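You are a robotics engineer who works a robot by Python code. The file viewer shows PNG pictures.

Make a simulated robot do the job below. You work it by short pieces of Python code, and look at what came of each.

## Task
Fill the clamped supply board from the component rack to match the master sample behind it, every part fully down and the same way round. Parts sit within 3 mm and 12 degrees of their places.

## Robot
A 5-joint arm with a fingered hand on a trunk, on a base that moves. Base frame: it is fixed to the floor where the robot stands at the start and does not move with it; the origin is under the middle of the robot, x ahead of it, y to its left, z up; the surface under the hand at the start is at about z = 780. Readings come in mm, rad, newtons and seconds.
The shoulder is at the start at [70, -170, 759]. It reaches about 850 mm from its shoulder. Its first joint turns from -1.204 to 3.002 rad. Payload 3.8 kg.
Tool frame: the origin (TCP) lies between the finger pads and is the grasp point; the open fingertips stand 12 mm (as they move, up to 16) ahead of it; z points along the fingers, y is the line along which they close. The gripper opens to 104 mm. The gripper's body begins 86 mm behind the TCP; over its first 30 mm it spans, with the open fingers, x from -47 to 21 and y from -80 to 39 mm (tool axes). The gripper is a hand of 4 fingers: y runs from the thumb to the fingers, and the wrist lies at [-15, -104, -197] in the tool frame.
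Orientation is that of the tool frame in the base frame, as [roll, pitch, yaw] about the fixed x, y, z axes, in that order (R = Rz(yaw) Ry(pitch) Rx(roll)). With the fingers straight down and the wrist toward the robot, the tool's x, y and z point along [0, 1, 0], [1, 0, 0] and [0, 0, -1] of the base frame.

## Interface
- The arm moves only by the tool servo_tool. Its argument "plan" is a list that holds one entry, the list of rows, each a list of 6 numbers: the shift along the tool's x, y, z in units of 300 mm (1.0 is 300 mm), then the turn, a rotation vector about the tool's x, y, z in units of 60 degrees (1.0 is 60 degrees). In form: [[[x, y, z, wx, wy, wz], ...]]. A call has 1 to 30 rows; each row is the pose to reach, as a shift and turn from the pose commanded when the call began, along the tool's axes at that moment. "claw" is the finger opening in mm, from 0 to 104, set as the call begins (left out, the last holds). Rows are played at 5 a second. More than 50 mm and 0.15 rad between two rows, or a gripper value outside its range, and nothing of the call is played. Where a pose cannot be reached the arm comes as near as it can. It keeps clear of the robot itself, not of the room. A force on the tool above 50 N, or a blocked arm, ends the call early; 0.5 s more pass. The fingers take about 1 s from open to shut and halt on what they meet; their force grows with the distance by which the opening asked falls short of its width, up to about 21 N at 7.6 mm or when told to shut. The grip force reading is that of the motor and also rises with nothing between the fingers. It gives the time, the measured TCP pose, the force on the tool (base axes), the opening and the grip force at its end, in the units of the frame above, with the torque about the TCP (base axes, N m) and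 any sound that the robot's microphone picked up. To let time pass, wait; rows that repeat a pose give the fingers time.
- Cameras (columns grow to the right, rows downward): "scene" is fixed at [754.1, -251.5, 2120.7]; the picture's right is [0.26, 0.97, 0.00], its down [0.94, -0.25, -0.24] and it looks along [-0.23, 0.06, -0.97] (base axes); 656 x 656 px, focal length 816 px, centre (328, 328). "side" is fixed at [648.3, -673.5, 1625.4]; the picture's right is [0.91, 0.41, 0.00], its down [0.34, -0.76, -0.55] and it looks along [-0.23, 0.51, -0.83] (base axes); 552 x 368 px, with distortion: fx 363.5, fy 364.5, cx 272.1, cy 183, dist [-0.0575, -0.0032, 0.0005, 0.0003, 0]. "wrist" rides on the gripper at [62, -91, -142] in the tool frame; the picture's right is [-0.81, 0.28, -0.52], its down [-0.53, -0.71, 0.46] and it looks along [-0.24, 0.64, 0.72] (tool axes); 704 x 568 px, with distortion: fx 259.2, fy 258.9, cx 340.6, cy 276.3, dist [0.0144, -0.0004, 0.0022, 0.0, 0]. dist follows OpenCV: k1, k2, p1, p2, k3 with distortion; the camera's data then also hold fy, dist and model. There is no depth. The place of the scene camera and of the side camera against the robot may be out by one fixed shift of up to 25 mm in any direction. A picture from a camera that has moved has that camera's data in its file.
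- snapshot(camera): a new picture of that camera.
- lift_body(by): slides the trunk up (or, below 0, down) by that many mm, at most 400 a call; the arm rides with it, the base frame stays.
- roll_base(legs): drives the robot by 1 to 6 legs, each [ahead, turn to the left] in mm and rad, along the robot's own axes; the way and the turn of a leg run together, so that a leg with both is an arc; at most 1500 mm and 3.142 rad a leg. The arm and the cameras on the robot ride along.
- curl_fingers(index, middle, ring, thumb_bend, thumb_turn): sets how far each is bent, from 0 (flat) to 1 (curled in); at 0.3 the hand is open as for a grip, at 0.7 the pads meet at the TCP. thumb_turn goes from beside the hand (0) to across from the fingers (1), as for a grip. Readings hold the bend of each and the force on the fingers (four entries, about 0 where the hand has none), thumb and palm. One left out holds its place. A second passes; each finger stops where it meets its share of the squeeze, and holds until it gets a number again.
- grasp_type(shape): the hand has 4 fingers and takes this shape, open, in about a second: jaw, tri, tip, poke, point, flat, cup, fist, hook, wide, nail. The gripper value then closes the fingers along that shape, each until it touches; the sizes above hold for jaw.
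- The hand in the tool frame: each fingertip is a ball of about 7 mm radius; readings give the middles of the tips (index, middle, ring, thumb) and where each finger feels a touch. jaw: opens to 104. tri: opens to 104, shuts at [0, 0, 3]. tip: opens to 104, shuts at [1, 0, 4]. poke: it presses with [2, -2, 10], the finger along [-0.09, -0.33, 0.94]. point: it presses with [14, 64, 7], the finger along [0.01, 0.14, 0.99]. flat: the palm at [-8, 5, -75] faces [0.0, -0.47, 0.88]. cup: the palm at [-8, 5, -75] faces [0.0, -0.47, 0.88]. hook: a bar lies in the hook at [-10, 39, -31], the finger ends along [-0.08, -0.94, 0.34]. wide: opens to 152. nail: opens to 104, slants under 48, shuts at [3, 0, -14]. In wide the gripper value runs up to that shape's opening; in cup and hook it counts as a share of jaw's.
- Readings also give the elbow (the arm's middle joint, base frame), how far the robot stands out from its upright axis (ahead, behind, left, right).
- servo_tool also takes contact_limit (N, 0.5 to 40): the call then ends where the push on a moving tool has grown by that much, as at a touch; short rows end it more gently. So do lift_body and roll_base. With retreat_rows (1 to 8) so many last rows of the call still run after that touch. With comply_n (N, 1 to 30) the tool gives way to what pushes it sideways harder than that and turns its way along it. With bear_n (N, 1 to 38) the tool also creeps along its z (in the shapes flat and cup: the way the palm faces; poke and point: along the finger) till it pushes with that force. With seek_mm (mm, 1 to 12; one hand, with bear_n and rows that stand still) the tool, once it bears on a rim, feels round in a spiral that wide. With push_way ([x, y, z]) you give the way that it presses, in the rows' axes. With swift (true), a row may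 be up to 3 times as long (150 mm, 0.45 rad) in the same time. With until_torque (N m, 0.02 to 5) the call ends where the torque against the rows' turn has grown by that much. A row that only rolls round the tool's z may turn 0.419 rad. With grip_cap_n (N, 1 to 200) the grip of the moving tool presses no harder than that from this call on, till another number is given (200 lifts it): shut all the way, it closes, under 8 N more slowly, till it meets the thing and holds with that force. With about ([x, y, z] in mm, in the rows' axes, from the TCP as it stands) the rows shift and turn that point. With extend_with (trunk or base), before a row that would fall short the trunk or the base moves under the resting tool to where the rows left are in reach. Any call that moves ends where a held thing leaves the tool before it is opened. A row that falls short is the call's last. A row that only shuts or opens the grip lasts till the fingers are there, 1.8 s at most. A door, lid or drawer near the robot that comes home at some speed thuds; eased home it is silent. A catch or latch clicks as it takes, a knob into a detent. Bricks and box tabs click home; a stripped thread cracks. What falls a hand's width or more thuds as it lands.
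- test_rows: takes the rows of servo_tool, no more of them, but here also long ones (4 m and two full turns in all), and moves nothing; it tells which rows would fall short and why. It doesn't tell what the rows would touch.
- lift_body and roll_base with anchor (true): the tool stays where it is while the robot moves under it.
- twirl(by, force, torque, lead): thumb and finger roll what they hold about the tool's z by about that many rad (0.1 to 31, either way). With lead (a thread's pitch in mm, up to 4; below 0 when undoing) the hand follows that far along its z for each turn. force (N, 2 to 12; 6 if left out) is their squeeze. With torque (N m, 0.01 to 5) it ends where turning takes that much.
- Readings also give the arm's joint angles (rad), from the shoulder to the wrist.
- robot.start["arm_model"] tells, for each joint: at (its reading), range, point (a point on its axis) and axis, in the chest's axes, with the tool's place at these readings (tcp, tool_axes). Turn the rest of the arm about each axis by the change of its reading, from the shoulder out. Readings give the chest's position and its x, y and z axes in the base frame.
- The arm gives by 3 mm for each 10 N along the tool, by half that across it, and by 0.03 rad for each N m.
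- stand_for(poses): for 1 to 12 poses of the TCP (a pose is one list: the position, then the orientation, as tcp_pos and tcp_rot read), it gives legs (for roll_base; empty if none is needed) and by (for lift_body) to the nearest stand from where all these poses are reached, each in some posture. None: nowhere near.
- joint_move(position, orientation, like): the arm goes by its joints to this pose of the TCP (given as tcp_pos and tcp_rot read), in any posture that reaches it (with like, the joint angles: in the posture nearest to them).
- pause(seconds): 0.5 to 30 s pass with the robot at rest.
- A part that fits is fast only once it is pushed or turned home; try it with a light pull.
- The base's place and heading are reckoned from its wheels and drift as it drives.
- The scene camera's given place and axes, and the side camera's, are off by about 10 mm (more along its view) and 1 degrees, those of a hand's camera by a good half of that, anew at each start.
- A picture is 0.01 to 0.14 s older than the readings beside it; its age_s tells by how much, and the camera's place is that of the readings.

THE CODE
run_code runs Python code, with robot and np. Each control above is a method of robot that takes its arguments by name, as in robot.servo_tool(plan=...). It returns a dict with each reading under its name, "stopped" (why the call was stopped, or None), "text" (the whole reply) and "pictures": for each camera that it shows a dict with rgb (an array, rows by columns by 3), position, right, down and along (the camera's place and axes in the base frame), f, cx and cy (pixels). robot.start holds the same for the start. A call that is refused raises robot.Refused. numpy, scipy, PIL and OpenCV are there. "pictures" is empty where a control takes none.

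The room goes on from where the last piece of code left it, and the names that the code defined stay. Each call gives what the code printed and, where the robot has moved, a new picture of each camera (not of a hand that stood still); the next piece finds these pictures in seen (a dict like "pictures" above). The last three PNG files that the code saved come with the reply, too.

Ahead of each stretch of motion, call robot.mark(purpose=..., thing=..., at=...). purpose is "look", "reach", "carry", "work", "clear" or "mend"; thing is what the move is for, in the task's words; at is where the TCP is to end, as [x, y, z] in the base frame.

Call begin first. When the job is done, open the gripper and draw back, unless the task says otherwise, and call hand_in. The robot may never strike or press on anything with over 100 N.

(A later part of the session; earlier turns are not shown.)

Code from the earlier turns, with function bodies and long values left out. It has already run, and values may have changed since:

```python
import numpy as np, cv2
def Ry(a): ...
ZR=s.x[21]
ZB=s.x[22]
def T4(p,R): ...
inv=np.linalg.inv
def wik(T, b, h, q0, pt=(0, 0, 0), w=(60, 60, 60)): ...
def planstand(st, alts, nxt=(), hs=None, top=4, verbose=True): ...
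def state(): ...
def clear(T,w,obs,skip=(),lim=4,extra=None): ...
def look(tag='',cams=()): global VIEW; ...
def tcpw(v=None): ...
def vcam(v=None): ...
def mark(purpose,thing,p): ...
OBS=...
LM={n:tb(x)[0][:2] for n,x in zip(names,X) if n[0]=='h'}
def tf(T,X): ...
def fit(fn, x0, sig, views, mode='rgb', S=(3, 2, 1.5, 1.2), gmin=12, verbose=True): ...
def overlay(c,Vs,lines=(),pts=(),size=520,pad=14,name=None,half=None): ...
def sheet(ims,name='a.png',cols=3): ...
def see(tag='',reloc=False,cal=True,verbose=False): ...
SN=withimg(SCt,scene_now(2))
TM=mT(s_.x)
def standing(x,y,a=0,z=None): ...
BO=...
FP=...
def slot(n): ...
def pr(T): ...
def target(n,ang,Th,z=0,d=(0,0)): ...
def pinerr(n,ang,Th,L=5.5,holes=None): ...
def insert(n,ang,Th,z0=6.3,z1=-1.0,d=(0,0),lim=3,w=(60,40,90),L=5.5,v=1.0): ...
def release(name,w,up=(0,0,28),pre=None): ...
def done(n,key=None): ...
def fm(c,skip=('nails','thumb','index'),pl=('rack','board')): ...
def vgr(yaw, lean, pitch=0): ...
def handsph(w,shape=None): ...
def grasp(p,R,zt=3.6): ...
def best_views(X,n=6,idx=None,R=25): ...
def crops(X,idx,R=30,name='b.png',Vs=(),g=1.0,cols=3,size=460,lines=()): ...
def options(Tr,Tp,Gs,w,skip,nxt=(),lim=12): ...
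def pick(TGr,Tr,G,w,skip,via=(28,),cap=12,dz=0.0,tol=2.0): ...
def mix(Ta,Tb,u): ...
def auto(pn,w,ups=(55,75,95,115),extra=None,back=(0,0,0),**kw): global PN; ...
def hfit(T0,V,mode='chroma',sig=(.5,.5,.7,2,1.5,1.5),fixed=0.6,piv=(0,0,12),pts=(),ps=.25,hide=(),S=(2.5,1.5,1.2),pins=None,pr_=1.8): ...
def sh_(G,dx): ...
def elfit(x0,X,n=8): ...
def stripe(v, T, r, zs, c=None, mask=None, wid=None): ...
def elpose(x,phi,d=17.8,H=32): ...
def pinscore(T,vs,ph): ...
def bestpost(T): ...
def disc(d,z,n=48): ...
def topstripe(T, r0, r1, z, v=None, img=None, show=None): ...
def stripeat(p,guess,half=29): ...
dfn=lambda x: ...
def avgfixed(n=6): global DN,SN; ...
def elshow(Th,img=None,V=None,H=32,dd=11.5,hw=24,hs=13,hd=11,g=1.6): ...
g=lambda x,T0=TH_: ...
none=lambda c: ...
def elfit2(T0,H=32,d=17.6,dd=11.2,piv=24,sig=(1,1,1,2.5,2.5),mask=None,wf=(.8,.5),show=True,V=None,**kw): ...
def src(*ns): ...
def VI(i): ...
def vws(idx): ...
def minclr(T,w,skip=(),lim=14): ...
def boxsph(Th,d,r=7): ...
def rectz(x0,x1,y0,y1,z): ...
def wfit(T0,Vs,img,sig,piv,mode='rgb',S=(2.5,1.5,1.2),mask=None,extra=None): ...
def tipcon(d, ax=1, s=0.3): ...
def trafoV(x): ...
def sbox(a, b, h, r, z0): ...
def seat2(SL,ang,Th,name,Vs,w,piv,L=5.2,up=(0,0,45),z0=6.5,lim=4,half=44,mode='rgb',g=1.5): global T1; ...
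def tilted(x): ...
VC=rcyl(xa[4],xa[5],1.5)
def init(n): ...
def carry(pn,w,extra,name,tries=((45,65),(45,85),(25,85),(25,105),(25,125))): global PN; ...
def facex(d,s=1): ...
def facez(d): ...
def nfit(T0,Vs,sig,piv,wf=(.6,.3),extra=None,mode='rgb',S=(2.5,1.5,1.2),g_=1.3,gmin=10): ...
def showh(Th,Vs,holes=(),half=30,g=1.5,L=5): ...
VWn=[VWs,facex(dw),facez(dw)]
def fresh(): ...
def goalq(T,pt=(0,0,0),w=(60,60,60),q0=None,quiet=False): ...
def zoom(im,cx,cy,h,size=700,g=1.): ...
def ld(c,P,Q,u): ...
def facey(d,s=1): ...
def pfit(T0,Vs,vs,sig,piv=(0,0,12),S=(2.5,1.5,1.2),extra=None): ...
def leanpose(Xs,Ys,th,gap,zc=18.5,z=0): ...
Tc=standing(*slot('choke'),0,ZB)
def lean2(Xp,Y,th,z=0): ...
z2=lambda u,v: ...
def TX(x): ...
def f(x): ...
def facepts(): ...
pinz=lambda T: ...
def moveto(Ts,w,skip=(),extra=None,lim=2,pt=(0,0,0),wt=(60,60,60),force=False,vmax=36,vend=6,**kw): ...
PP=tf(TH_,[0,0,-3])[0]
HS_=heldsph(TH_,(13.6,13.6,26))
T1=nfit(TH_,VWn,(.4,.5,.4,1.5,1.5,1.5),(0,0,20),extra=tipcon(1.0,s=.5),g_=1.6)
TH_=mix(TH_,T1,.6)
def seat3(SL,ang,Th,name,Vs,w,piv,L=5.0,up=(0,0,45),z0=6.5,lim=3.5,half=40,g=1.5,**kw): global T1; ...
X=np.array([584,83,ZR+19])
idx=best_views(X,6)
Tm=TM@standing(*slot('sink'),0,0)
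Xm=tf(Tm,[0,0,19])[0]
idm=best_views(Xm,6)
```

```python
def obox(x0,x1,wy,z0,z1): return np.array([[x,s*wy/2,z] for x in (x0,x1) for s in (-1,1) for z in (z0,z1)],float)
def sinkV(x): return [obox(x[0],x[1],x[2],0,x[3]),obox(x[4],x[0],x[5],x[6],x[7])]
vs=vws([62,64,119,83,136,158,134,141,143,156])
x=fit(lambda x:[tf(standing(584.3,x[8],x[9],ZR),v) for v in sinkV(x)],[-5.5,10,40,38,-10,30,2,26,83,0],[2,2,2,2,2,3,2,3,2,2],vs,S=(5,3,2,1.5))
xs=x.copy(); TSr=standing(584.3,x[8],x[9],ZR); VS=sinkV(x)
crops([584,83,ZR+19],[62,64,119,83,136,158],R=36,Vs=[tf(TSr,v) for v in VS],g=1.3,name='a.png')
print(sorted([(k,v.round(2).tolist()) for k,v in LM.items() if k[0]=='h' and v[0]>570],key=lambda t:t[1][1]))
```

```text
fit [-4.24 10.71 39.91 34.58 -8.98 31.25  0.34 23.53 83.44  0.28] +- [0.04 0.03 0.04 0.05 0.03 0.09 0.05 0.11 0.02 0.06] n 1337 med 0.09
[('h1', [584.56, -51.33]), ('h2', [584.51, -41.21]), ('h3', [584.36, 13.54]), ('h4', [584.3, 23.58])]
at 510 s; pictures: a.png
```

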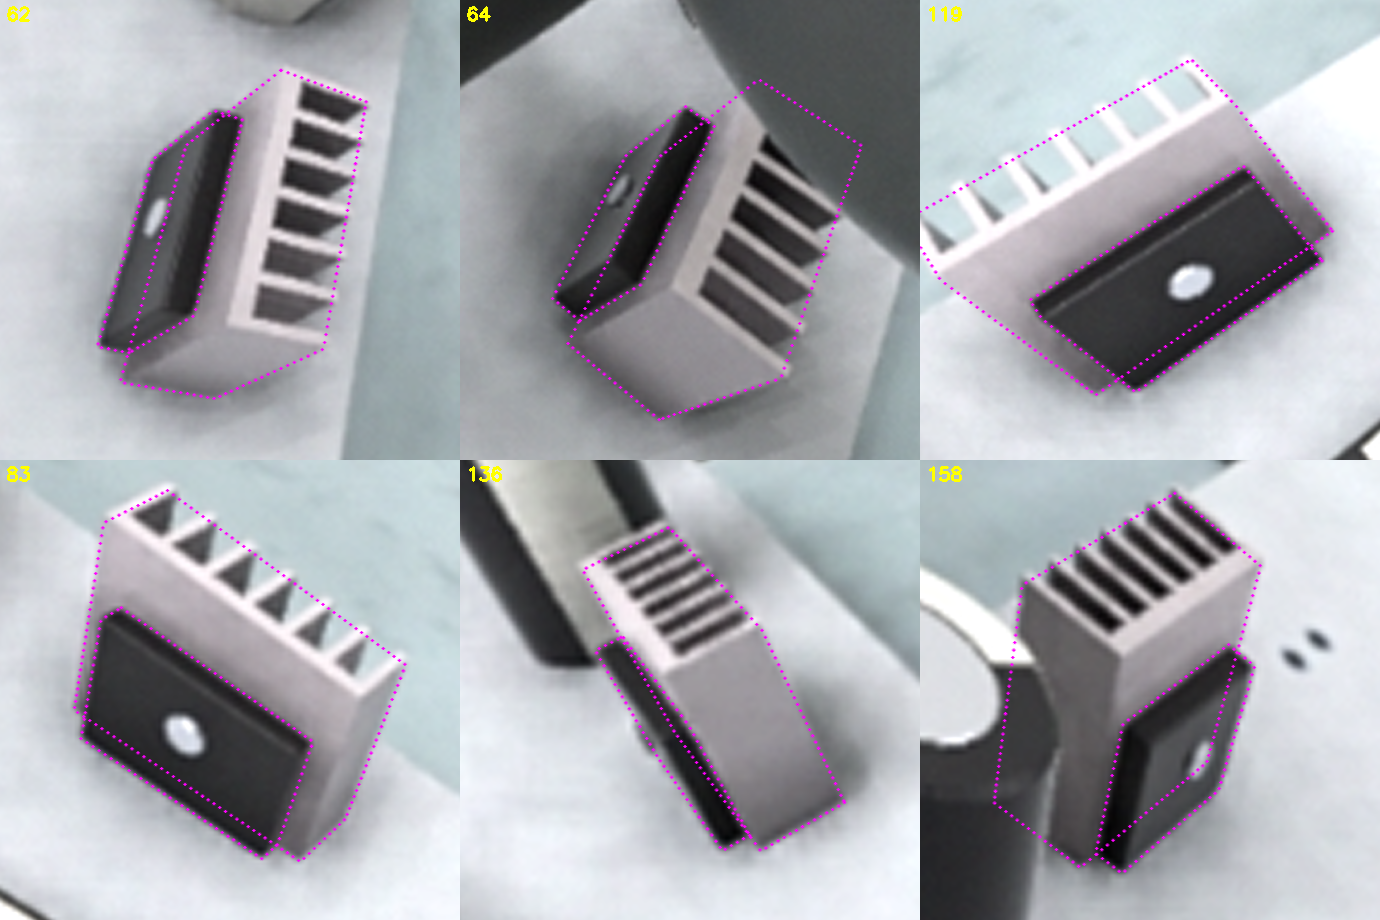

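```python
cx_=(xs[1]+xs[4])/2; TSr=TSr@T4([cx_,0,0],np.eye(3)); VS=[v-[cx_,0,0] for v in VS]; DS=np.array([19.8,40,34.8])
OBS['sink']=('b',TSr,DS); BO['sink']=('b',standing(*slot('sink'),0,ZB),DS); TSp=standing(*slot('sink'),0,ZB)
OBS['B_choke']=('b',Tc,np.array([31,20,35.]))
# big capacitors: part +x is the stripe
xb=fit(lambda x:[tf(standing(x[0],x[1],0,ZR),VC)],[583.8,147.9],[2,2],vws([156,157,158,148,149,95]),S=(3,2,1.5))
xa=fit(lambda x:[tf(standing(x[0],x[1],0,ZR),VC)],[583.8,213.5],[2,2],vws([156,157,158,148,149,95]),S=(3,2,1.5))
DC_=np.array([35,35,50.4]); OBS['capA']=('c',standing(*xa,0,ZR),DC_); OBS['capB']=('c',standing(*xb,0,ZR),DC_)
CL=[pr(standing(*p_,0,ZR)@grasp([0,0,42],vgr(y,l))) for p_ in (xa,xb) for y in (0,45,135,180,225,270,315) for l in (-15,0,15)]
res={}
Gs=[((y,l,p),grasp([.8,0,28.5],vgr(y,l,p))) for y in (0,180) for l in (-25,-12,0,12,25) for p in (0,)]
res[0]=options(TSr,TSp,Gs,28,('sink',),nxt=[CL])
Gs=[((y,l,p),grasp([2,0,27.5],vgr(y,l,p))) for y,p in ((90,7),(270,-7)) for l in (-15,0,15)]
res[1]=options(TSr,TSp,Gs,47,('sink',),nxt=[CL])
```

```text
fit [583.83 148.54] +- [0.02 0.03] n 950 med 0.32
fit [583.68 213.49] +- [0.01 0.01] n 1287 med 0.38
(0, -25, 0) c=12.56 leg 32,54 h 1437 [-0.51  0.89  1.05 -0.15  2.03] [] []
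(0, -12, 0) c=11.04 leg 142,44 h 1397 [-0.75  1.02  1.64 -0.65  1.99] [] []
(0, 0, 0) c=9.44 leg 0,26 h 1357 [ 0.34  0.45  1.22 -1.08  0.75] [] []
(0, 12, 0) c=7.22 leg 51,40 h 1397 [-0.    0.66  1.35 -1.17  1.02] [] [(10.4, 'thumb', 'B_choke')]
(0, 25, 0) c=6.70 leg 49,46 h 1357 [-0.04  0.76  1.41 -1.43  1.  ] [] [(8.1, 'thumb', 'B_choke')]
no single-leg stand
no single-leg stand
no single-leg stand
no single-leg stand
(180, 25, 0) c=31.04 leg 106,24 h 1037 [-0.86  2.33  1.17  1.55  0.1 ] [] []
(90, -15, 7) c=20.22 leg -0,52 h 1157 [-0.84  1.62  0.73  1.28  1.53] [(4.7, 'index', 'capB')] []
(90, 0, 7) c=19.11 leg 77,22 h 1037 [-0.58  2.16  1.54  0.71  1.59] [(4.2, 'index', 'capB'), (11.9, 'nails', 'capB')] []
(90, 15, 7) c=19.07 leg -0,60 h 1357 [-0.74  1.15  0.9   0.59  0.85] [(4.2, 'index', 'capB'), (11.9, 'nails', 'capB')] []
(270, -15, -7) c=6.15 leg 37,38 h 1357 [ 0.32  0.57  1.14 -1.73  2.41] [(2.8, 'thumb', 'capB'), (11.9, 'nails', 'capB')] []
(270, 0, -7) c=6.23 leg 70,32 h 1357 [ 0.47  0.48  1.01 -1.85  2.16] [(3.1, 'thumb', 'capB'), (11.9, 'nails', 'capB')] []
(270, 15, -7) c=8.14 leg 87,30 h 1357 [ 0.66  0.46  0.69 -1.86  1.95] [(3.9, 'thumb', 'capB')] []
at 510 s; pictures: none, as the robot has not moved
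```

```python
res=options(TSr,TSp,[((0,l,0),grasp([.8,0,28.5],vgr(0,l,0))) for l in (16,20)],30,('sink',),nxt=[CL]); res.sort(key=lambda r:r[0])
c_,lab,GS,pn=res[0]; TG=TSr@GS
mark('reach','heat sink',TG[:3,3])
auto(pn,31,claw=31,back=(0,0,20))
avgfixed(); Vw=[tf(TSr,v) for v in VS]; sheet([overlay(SN,Vw,half=30),overlay(vcam(),Vw,half=60)],cols=2)
```

```text
(0, 16, 0) c=6.88 leg 80,38 h 1357 [-0.06  0.69  1.56 -1.38  1.  ] [] [(9.0, 'thumb', 'B_choke')]
(0, 20, 0) c=6.65 leg 61,42 h 1357 [-0.04  0.72  1.48 -1.4   0.99] [] [(8.3, 'thumb', 'B_choke')]
rows 11 dh 0 arm path ({}, (182, 'B_card')) min sv 0.43 drive ({}, (166, 'capD'), -72) end [586.  85. 913.] []
t=512.6 stop=None tcp [ 417.1 -408.9  912.8] F [0.6, -0.1, 0.4] w 29.5 g 0.1 h 1358.0 q [-0.05  0.79  1.64 -1.57  0.99] [('stops so far', '1, the hardest at 52 N')]
t=515.1 stop=None tcp [588.1  69.8 915. ] F [0.7, 0.3, 0.2] w 29.5 g 0.0 h 1357.3 q [-0.05  0.79  1.64 -1.57  1.  ] [('stops so far', '1, the hardest at 52 N')]
base [-70.9  20.8] 60.05
relocate score 5.7/10 shift [ -4.   -16.25] deg -1.5
view 174 8 holes; tcp [587.5   87.64 913.73]
stand [-70.  21.] 61.5 planned [-72.  23.] 61.2
residual [0. 0. 0.]
at 515 s; pictures: scene, wrist, side, a.png
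```

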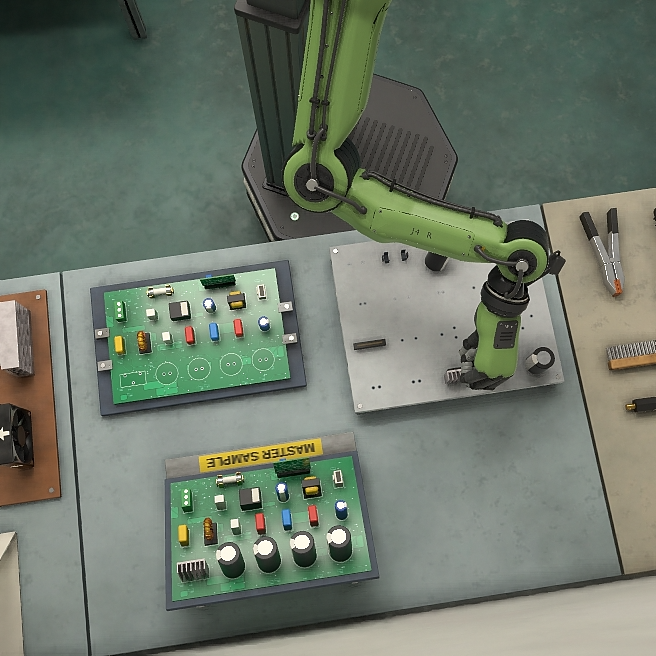

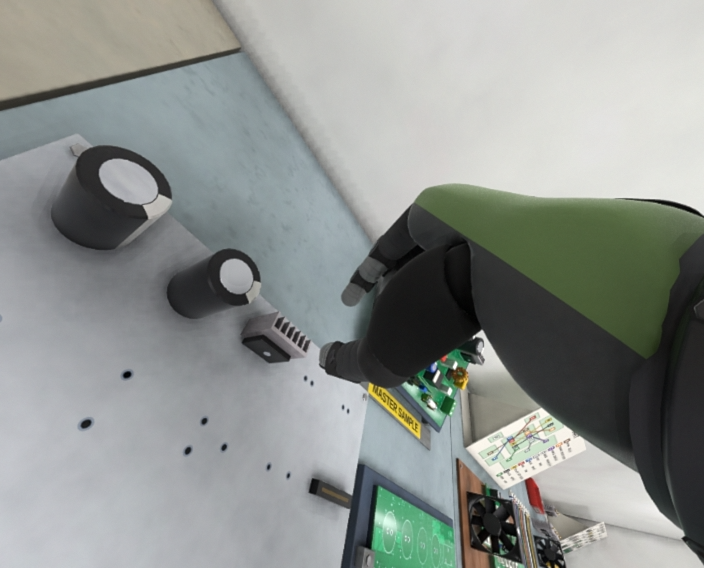

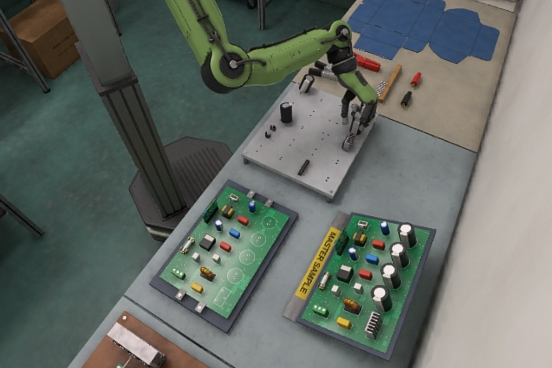

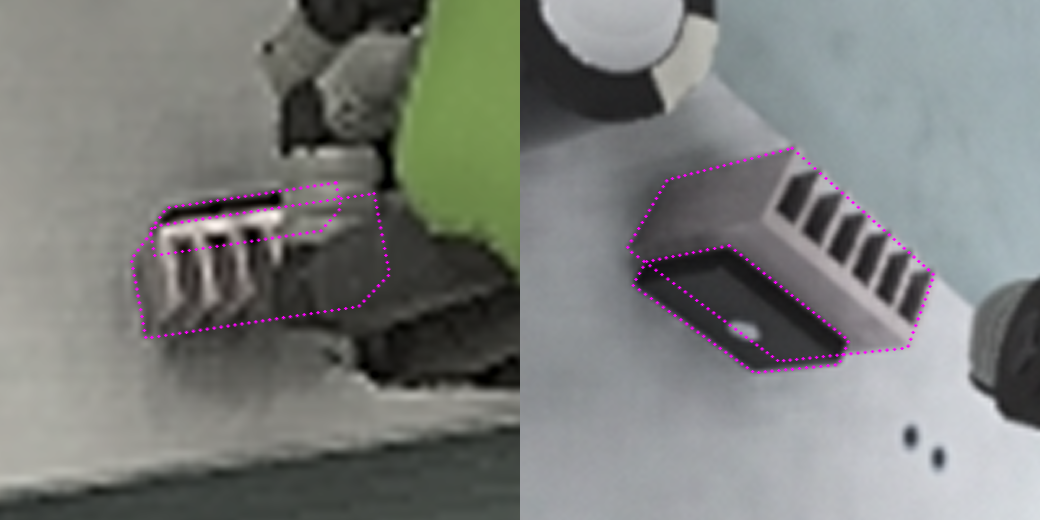

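```python
print(list(handsph(30)),fm(clear(TG,30,OBS,('sink',),30)))
pick(TG,TSr,GS,30,skip=('sink',),via=(26,))
TH_=inv(tcpw())@TSr
VSn=[VS[0],VS[1]]
T1=hfit(TH_,VS,mode='rgb',piv=(0,0,28),sig=(.7,.5,.4,1.5,2,1.5)); print(tf(inv(T1),VIEW['tips'][[0,3]]).round(1)); avgfixed(); showh(T1,VS,half=44)
```

```text
['nails', 'index', 'thumb', 'middle', 'ring', 'palm', 'cam'] []
stale view, looking again
view 175 8 holes; tcp [587.51  87.67 913.74]
near {}
goal err [-0.  0. -0.] deg [-0.1 -0.1 -0. ] q [-0.05  0.73  1.49 -1.4   1.  ]
t=518.1 stop=None tcp [586.7  83.6 858.9] F [0.1, 0.2, 1.0] w 29.5 g 0.1 h 1357.7 q [-0.05  0.73  1.49 -1.4   1.01] [('stops so far', '1, the hardest at 52 N')]
  ff [0.0, 0.1, 0.0, 0.1, 0.1, 0.0] tips [1.2, 21.4, 3.1] [0.0, -24.0, 2.6] touch None meanF None
view 176 7 holes; tcp [585.99  85.05 858.96]
grasp off [0.03 0.37 0.6 ] [-0.1 -0.2 -0.1]
t=520.0 stop=None tcp [586.2  83.7 859.1] F [0.4, 0.8, 0.7] w 11.6 g 5.5 h 1357.7 q [-0.05  0.73  1.49 -1.41  1.01] [('stops so far', '1, the hardest at 52 N')]
  ff [4.5, 0.0, 0.0, 0.0, 5.6, 0.0] tips [1.1, 11.2, 4.5] [0.2, -15.0, 3.2] touch [[0.7, 6.7, 3.9], None, None, [-0.1, -9.6, 4.0]] meanF [0.14, 0.06, 0.31]
view 177 7 holes; tcp [585.67  84.86 859.24]
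tips [[596.9, 84.4, 28.2], [570.7, 83.9, 29.6]]
fit [-1.73 -0.47 -0.08  1.71 -2.45  0.96] +- [0.23 0.19 0.23 0.43 0.38 0.33] n 316 med 0.06
[[ 13.5   1.1  27.7]
 [-12.6   1.3  30.2]]
at 520 s; pictures: scene, wrist, side, a.png
```

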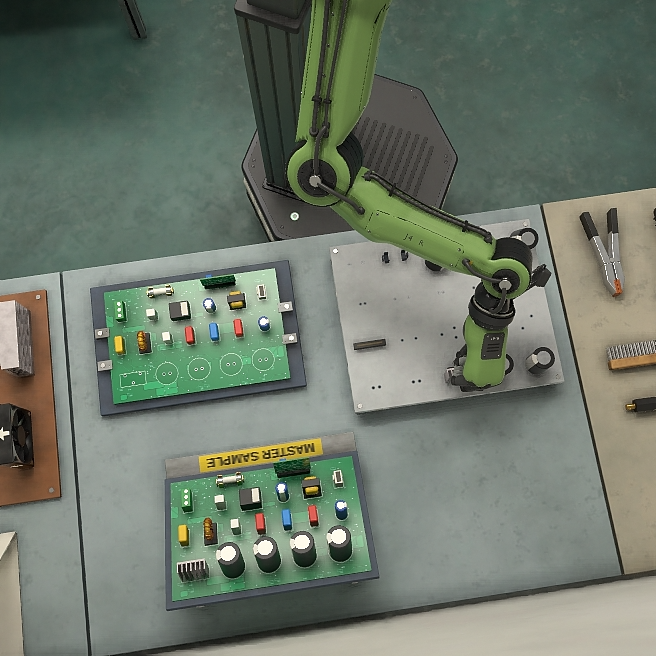

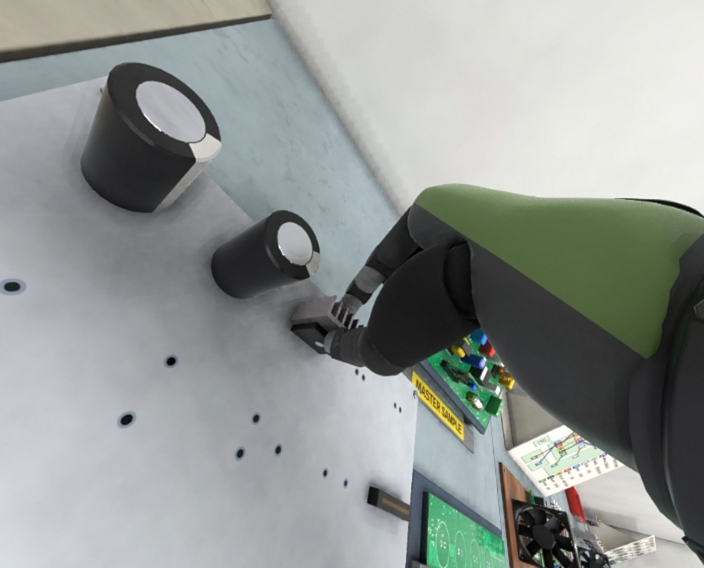

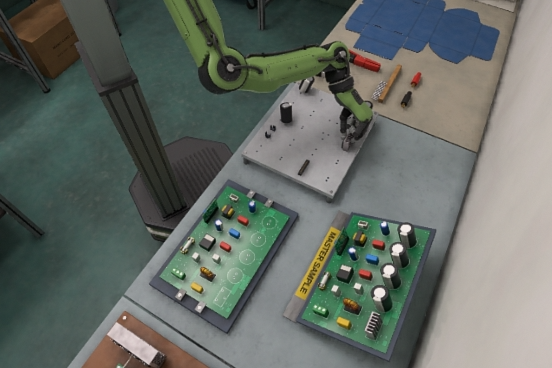

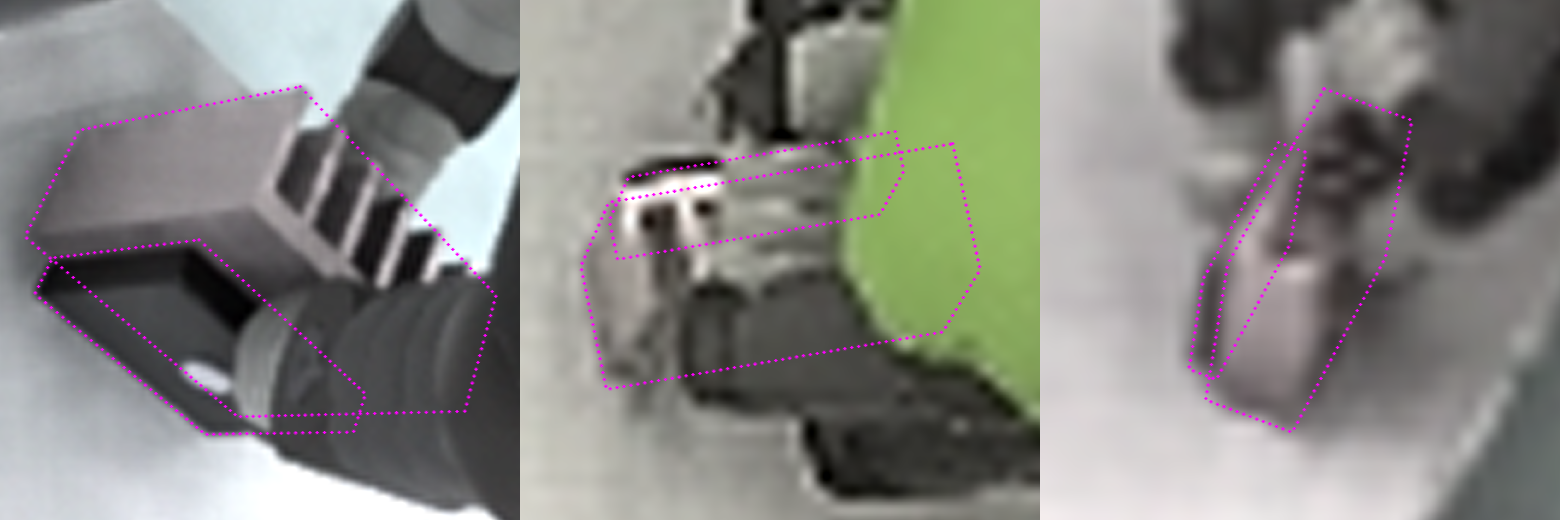

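```python
x0_,x1_=VS[0][:,0].min(),VS[0][:,0].max(); hS=VS[0][:,2].max(); wy=20
def quad(pts): return np.array(pts,float)
sidep=quad([[x0_,wy,0],[x1_,wy,0],[x1_,wy,hS],[x0_,wy,hS]]); topf=rectz(x0_,x1_,-wy,wy,hS)
bk=VS[1]; bx0=bk[:,0].min(); bfront=quad([[bx0,-15.6,bk[:,2].min()],[bx0,15.6,bk[:,2].min()],[bx0,15.6,bk[:,2].max()],[bx0,-15.6,bk[:,2].max()]])
VSn=[sidep,bfront,topf]
T0=TH_@T4([-9.8,0,0],np.eye(3))@T4([0,0,0],Ry(np.radians(-6)))@T4([9.8,0,0],np.eye(3))
T1=nfit(T0,VSn,(1.5,1,1,2,3,2),(0,0,28),extra=tipcon((x0_+x1_)/2-.55,ax=0,s=.6),wf=(0,0),g_=1.5,S=(4,2.5,1.5,1.2)); Tp=tcpw()@T1
print(Tp.round(2),tf(inv(T1),VIEW['tips'][[0,3]]).round(1)); print('pins',(tf(Tp,[[x,y,0] for x,y in FP['sink'][0]])-[0,0,ZR]).round(1)); showh(T1,VSn,half=44)
```

```text
fit [0.11 0.53 0.68 1.48 2.8  1.22] +- [0.22 0.25 0.38 0.23 0.19 0.18] n 368 med 0.04
[[  1.    -0.03  -0.06 583.77]
 [  0.03   1.    -0.03  84.68]
 [  0.06   0.02   1.   828.09]
 [  0.     0.     0.     1.  ]] [[ 14.6  -0.   25.8]
 [-11.5   0.3  28.7]]
pins [[575.9  97.    1.5]
 [576.6  72.    0.9]
 [589.8  84.8   2. ]]
at 520 s; pictures: a.png
```

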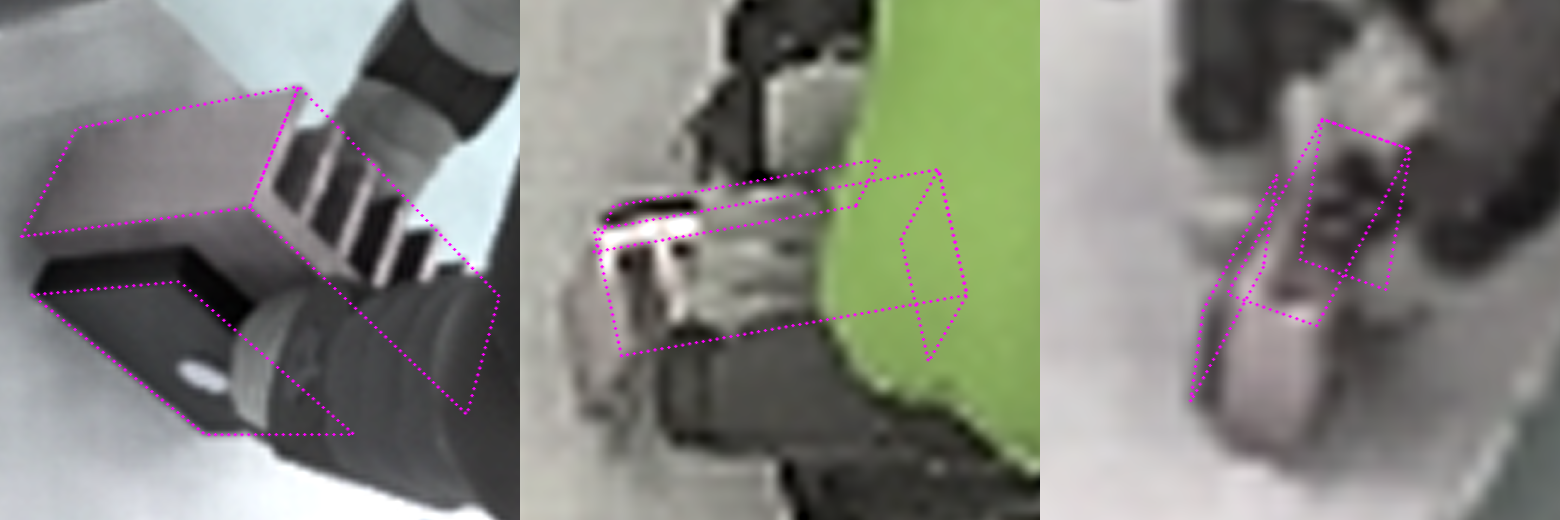

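```python
tc=tipcon((x0_+x1_)/2-.55,ax=0,s=.8); Tw=tcpw()
rest=lambda T:np.r_[tc(T),np.repeat([(tf(Tw@T,[[-9.8,15,0],[-9.8,-15,0],[x0_,20,0],[x0_,-20,0]])[:,2].min()-ZR)/.15/3],9)]
T2=nfit(T1,VSn,(1.5,1.5,1.5,2,3,2),(0,0,28),extra=rest,wf=(0,0),g_=1.5,S=(2,1.5,1.2)); Tp=tcpw()@T2
print(tf(inv(T2),VIEW['tips'][[0,3]]).round(1),'pins',(tf(Tp,[[x,y,0] for x,y in FP['sink'][0]])-[0,0,ZR]).round(1)); SINKPINS=tf(Tp,[[x,y,0] for x,y in FP['sink'][0]])
TH_=T2; OBS.pop('sink',None); HS_=boxsph(TH_,DS)
Tt=target('sink',0,TH_,0); print(fm(clear(Tt,26,OBS,lim=12)))
pl=planstand(state(),[pr(Tt)],[CL],top=3)
carry(pl[0],12,HS_,'heat sink')
T1=nfit(TH_,VSn,(.8,.6,.6,2,3,2),(0,0,28),extra=tipcon((x0_+x1_)/2-.55,ax=0,s=.8),wf=(.4,.2),g_=1.4); showh(T1,VSn,FP['sink'][0],half=44)
```

```text
fit [ 0.39 -0.44 -0.63  0.15  0.2   0.01] +- [0.11 0.12 0.15 0.16 0.15 0.18] n 389 med 0.02
[[ 14.2   0.4  26.5]
 [-11.9   0.7  29.3]] pins [[576.3  96.6   0.9]
 [577.   71.6   0.3]
 [590.1  84.5   1.3]]
[(12.0, 'thumb', 'B_choke')]
c=4.11 alt0 leg 0,-5.7 base -70,23,56 h 1398 q [-0.84  0.93  0.72 -0.07  1.53] k 2.1 kz 0.9 e 0.00 detour 3
c=5.47 alt0 leg -76,4.7 base -104,-45,66 h 1398 q [-0.94  0.9   0.77 -0.14  1.71] k 1.8 kz 0.6 e 0.00 detour 16
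c=5.48 alt0 leg 84,-23.8 base -16,87,38 h 1358 q [-0.93  1.15  1.05 -0.18  1.49] k 2.8 kz 1.6 e 0.00 detour 11
rows 15 dh 40 arm path ({}, (156, 'capD')) min sv 0.24 drive ({}, (222, 'B_choke'), -70) end [ 513. -436.  897.] []
sideways at 6 mm 0
t=521.1 stop=None tcp [585.   84.  896.5] F [1.1, 0.7, -0.7] w 11.7 g 5.1 h 1396.5 q [-0.05  0.73  1.49 -1.41  1.01] [('stops so far', '1, the hardest at 52 N')]
t=524.6 stop=None tcp [ 558.  -375.7  898.6] F [0.9, 0.7, -0.8] w 13.0 g 5.3 h 1397.6 q [-1.06  1.07  0.62  0.46  1.77] [('stops so far', '1, the hardest at 52 N')]
t=526.1 stop=None tcp [ 514.4 -435.5  897.7] F [-0.7, -1.1, -0.3] w 13.1 g 5.1 h 1397.6 q [-1.06  1.07  0.62  0.46  1.77] [('stops so far', '1, the hardest at 52 N')]
base [-70.4  22.5] 55.81
relocate score 8.3/12 shift [1.  1.5] deg 0.0
view 178 44 holes; tcp [ 514.33 -437.19  898.28]
stand [-71.  22.] 55.7 planned [-70.  23.] 55.8
residual [-0. -0.  0.]
  ff [4.3, 0.0, 0.0, 0.1, 4.9, 0.1] tips [1.1, 11.2, 4.5] [0.4, -13.9, 2.0] touch [[1.4, 6.8, 3.9], None, None, [0.7, -9.2, 2.2]] meanF None
fit [ 0.56 -0.18  0.53  2.23  3.98  0.49] +- [0.2  0.19 0.27 0.18 0.3  0.24] n 419 med 0.06
at 526 s; pictures: scene, wrist, side, a.png
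```

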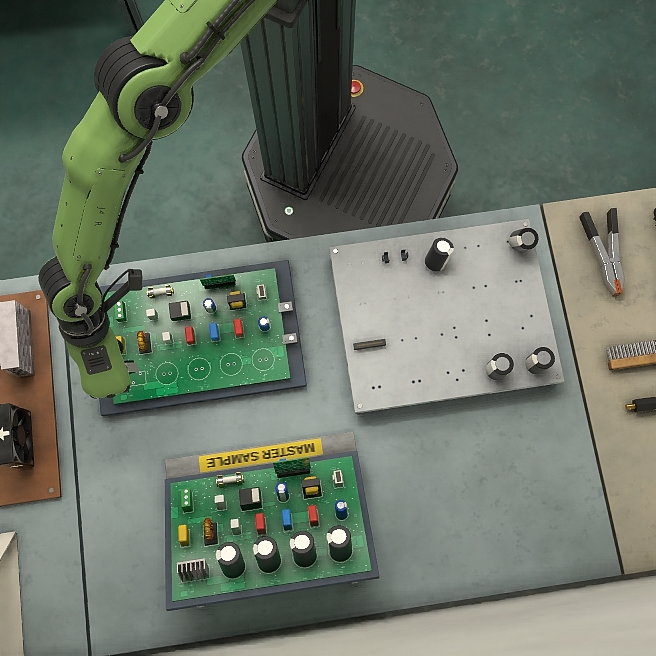

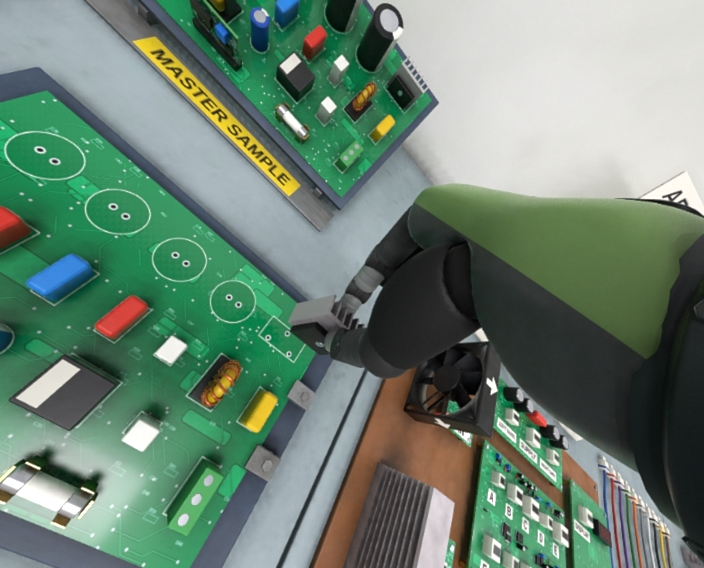

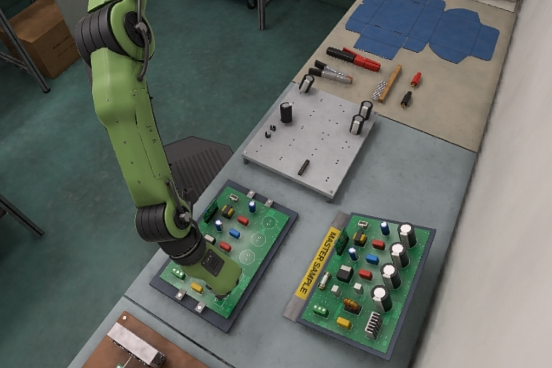

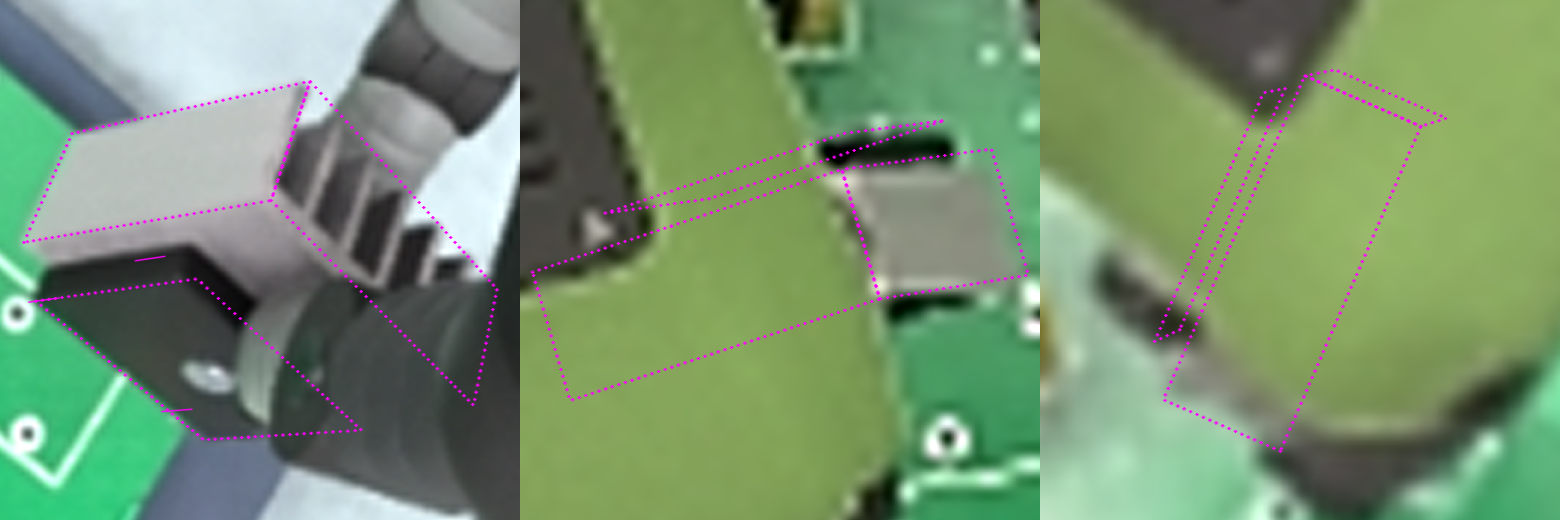

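```python
tc=tipcon((x0_+x1_)/2-.55,ax=0,s=.8)
T2=nfit(T1,VSn,(.8,.8,.8,2,3,2),(0,0,28),extra=tc,wf=(.5,0),g_=1.2,S=(3,2,1.5,1.2)); print(tf(inv(T2),VIEW['tips'][[0,3]]).round(1))
T3=nfit(T2,VSn,(.8,.8,.8,2,3,2),(0,0,28),extra=tc,wf=(.5,0),g_=1.2,S=(1.5,1.2)); showh(T3,VSn,FP['sink'][0],half=44,g=1.3)
TH_=T3; PP=tf(TH_,[0,0,-3])[0]; HS_=boxsph(TH_,DS); Tt=target('sink',0,TH_,0); st=state()
for d_ in (-60,-30,0,30): q,e,a_=wik(Tt,st[:3],st[3]+d_,pl[0]['st'][4:],pt=PP); print(d_,a_.round(1),q.round(2))
for z in (45,30,15,8): q,e,a_=wik(target('sink',0,TH_,z),st[:3],st[3],st[4:],pt=PP); print('z',z,a_.round(1),q.round(2))
```

```text
fit [ 0.21 -0.08 -0.02  0.03  0.5   0.11] +- [0.2  0.2  0.24 0.18 0.3  0.23] n 414 med 0.01
[[ 13.5   0.5  27. ]
 [-11.6   1.8  28.8]]
fit [ 0.   -0.   -0.01 -0.01 -0.    0.02] +- [0.21 0.2  0.24 0.18 0.3  0.24] n 413 med 0.0
-60 [11.1 10.   2.2] [-1.12  1.1   0.78  0.2   1.85]
-30 [-0.5  4.4 -2.3] [-1.04  1.04  0.95 -0.25  1.73]
0 [ 0.3  3.7 -1.4] [-0.84  0.94  0.77 -0.16  1.54]
30 [ 0.9  2.8 -0.6] [-0.6   0.84  0.48 -0.    1.33]
z 45 [ 3.5  7.  -0.5] [-1.12  1.09  0.93 -0.1   1.82]
z 30 [-0.5  4.4 -2.3] [-1.04  1.04  0.95 -0.25  1.73]
z 15 [-0.1  4.  -1.8] [-0.94  0.98  0.87 -0.21  1.63]
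z 8 [ 0.1  3.9 -1.6] [-0.89  0.96  0.82 -0.19  1.59]
at 526 s; pictures: a.png
```

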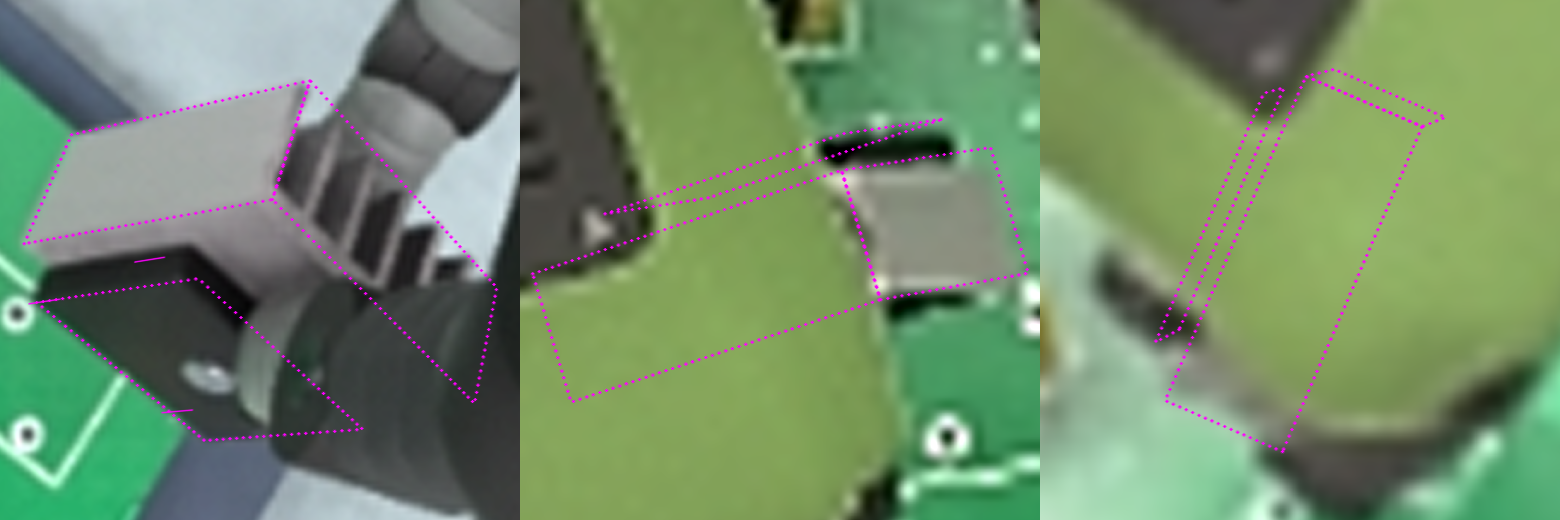

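```python
moveto([target('sink',0,TH_,30),target('sink',0,TH_,18),target('sink',0,TH_,9.5)],13,pt=PP,wt=(60,45,90),skip=('board',),extra=HS_,vmax=20,vend=4)
see('sink hover'); T1=nfit(TH_,VSn,(.5,.5,.5,1.5,1.5,1.5),(0,0,28),extra=tc,wf=(.5,0),g_=1.4); pinerr('sink',0,T1,L=5); showh(T1,VSn,FP['sink'][0],half=48,g=1.6)
```

```text
ori err [ 0.1  4.4 -0.4] pos err [-0.   0.1  0. ] near {}
t=528.0 stop=None tcp [ 514.7 -436.8  840.4] F [-0.7, 0.1, -0.3] w 11.2 g 5.7 h 1397.6 q [-0.9   0.96  0.82 -0.17  1.57] [('stops so far', '1, the hardest at 52 N')]
view 179 24 holes; tcp [ 514.2  -435.86  840.58]
fit [-0.38 -0.02 -0.08  0.15 -1.35 -1.14] +- [0.23 0.22 0.25 0.19 0.31 0.21] n 374 med 0.04
pin tips vs holes [[-0.23, -0.26, 4.5], [-0.92, -0.25, 4.49], [-0.6, -0.63, 3.76]] tilt/yaw [ 0.1  3.1 -1.6]
at 528 s; pictures: scene, wrist, side, a.png
```

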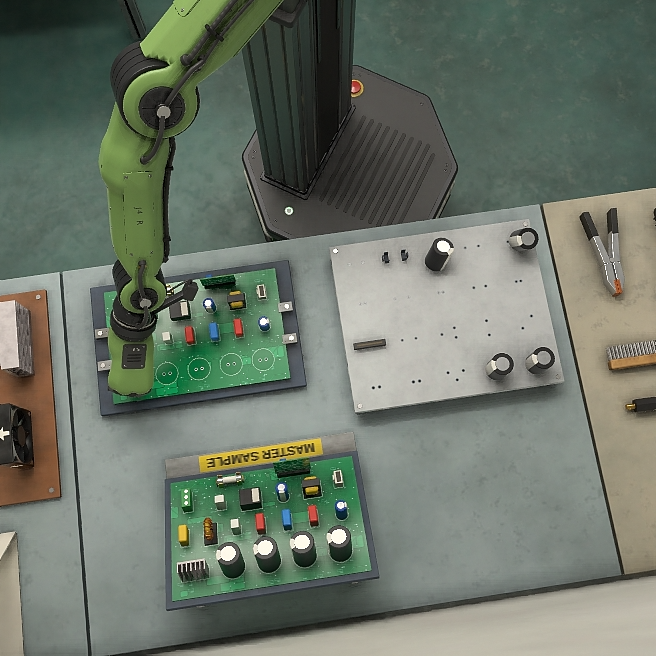

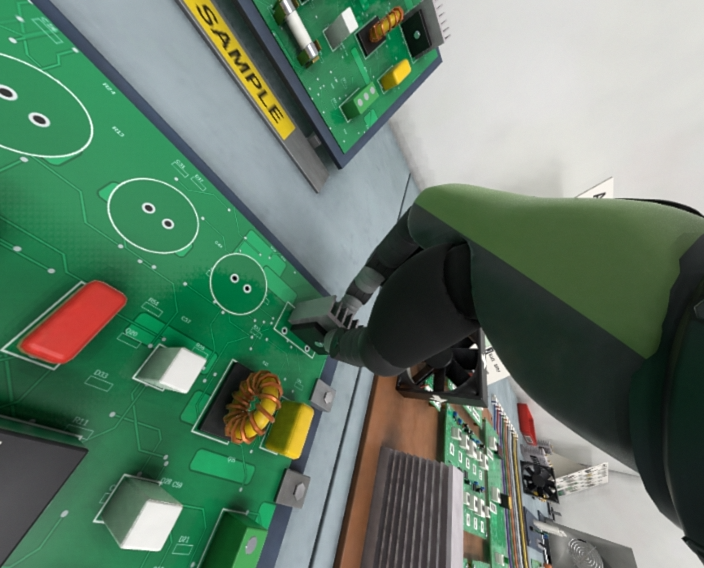

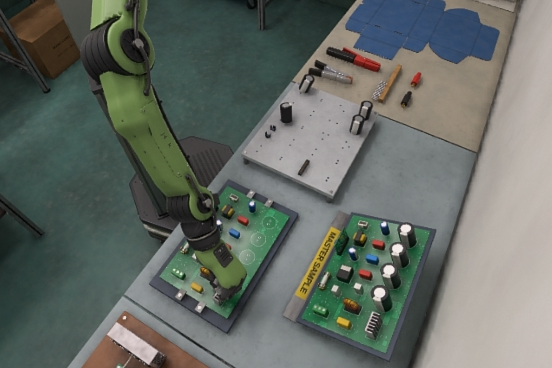

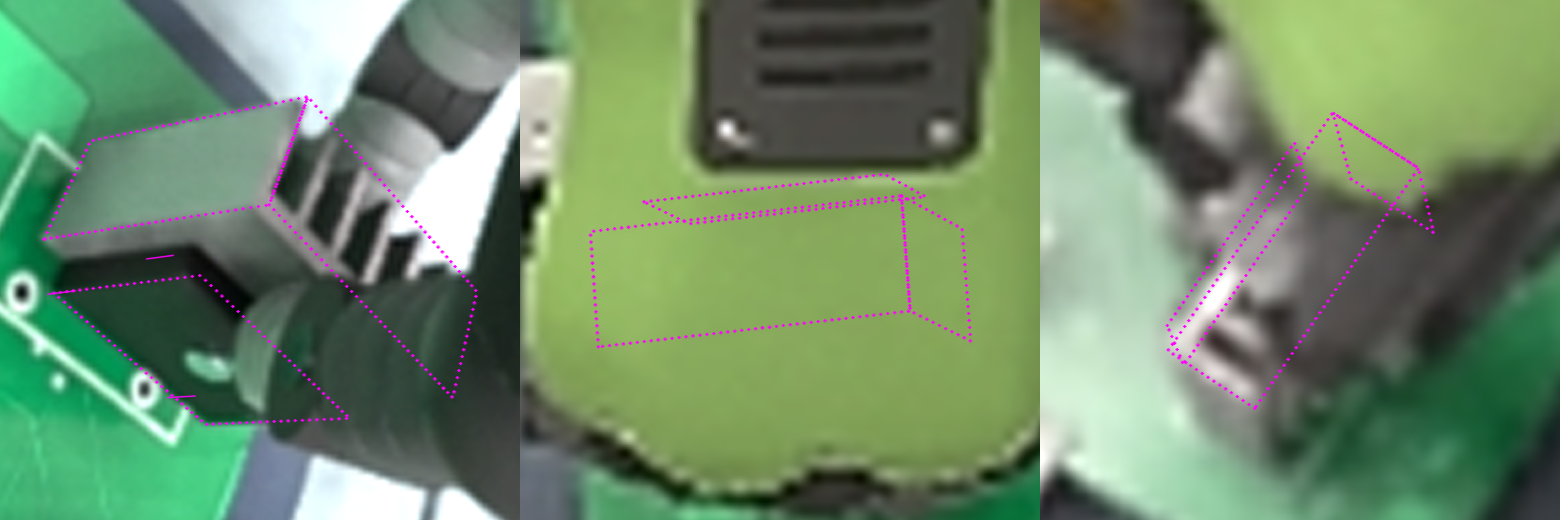

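```python
TH_=T1
seat3('sink',0,TH_,'heat sink',VSn,26,(0,0,28),up=(0,0,42),half=46,lim=3.5,wf=(0,0),extra=tc)
```

```text
t=530.1 stop=stopped in row 8: the force on the tool changed by as much as was asked; the commanded pose now lies on the row's line, as far along as the tool got tcp [ 514.9 -436.2  835.8] F [-0.4, 0.9, 0.3] w 14.2 g 6.6 h 1397.6 q [-0.86  0.95  0.78 -0.14  1.52] [('stops so far', '1, the hardest at 52 N'), ('stopped in row 8', "the force on the tool changed by as much as was asked; the commanded pose now lies on the row's line, as far along as the tool got")]
  ff [5.3, 0.0, 0.0, 0.0, 6.2, 0.0] tips [1.1, 11.2, 4.5] [0.0, -15.1, 2.1] touch [[0.7, 6.1, 4.0], None, None, [-0.1, -9.4, 2.6]] meanF None
view 180 24 holes; tcp [ 514.89 -435.08  835.96]
fit [-0.21  0.08  0.41  3.    1.58  1.43] +- [0.23 0.23 0.28 0.2  0.3  0.22] n 376 med 0.05
pin tips vs holes [[-0.82, 1.59, 6.31], [-0.45, 1.63, 4.94], [-0.68, 1.87, 4.48]] tilt/yaw [3.1 4.9 1. ]
NOT DOWN
at 530 s; pictures: scene, wrist, side, a.png
```

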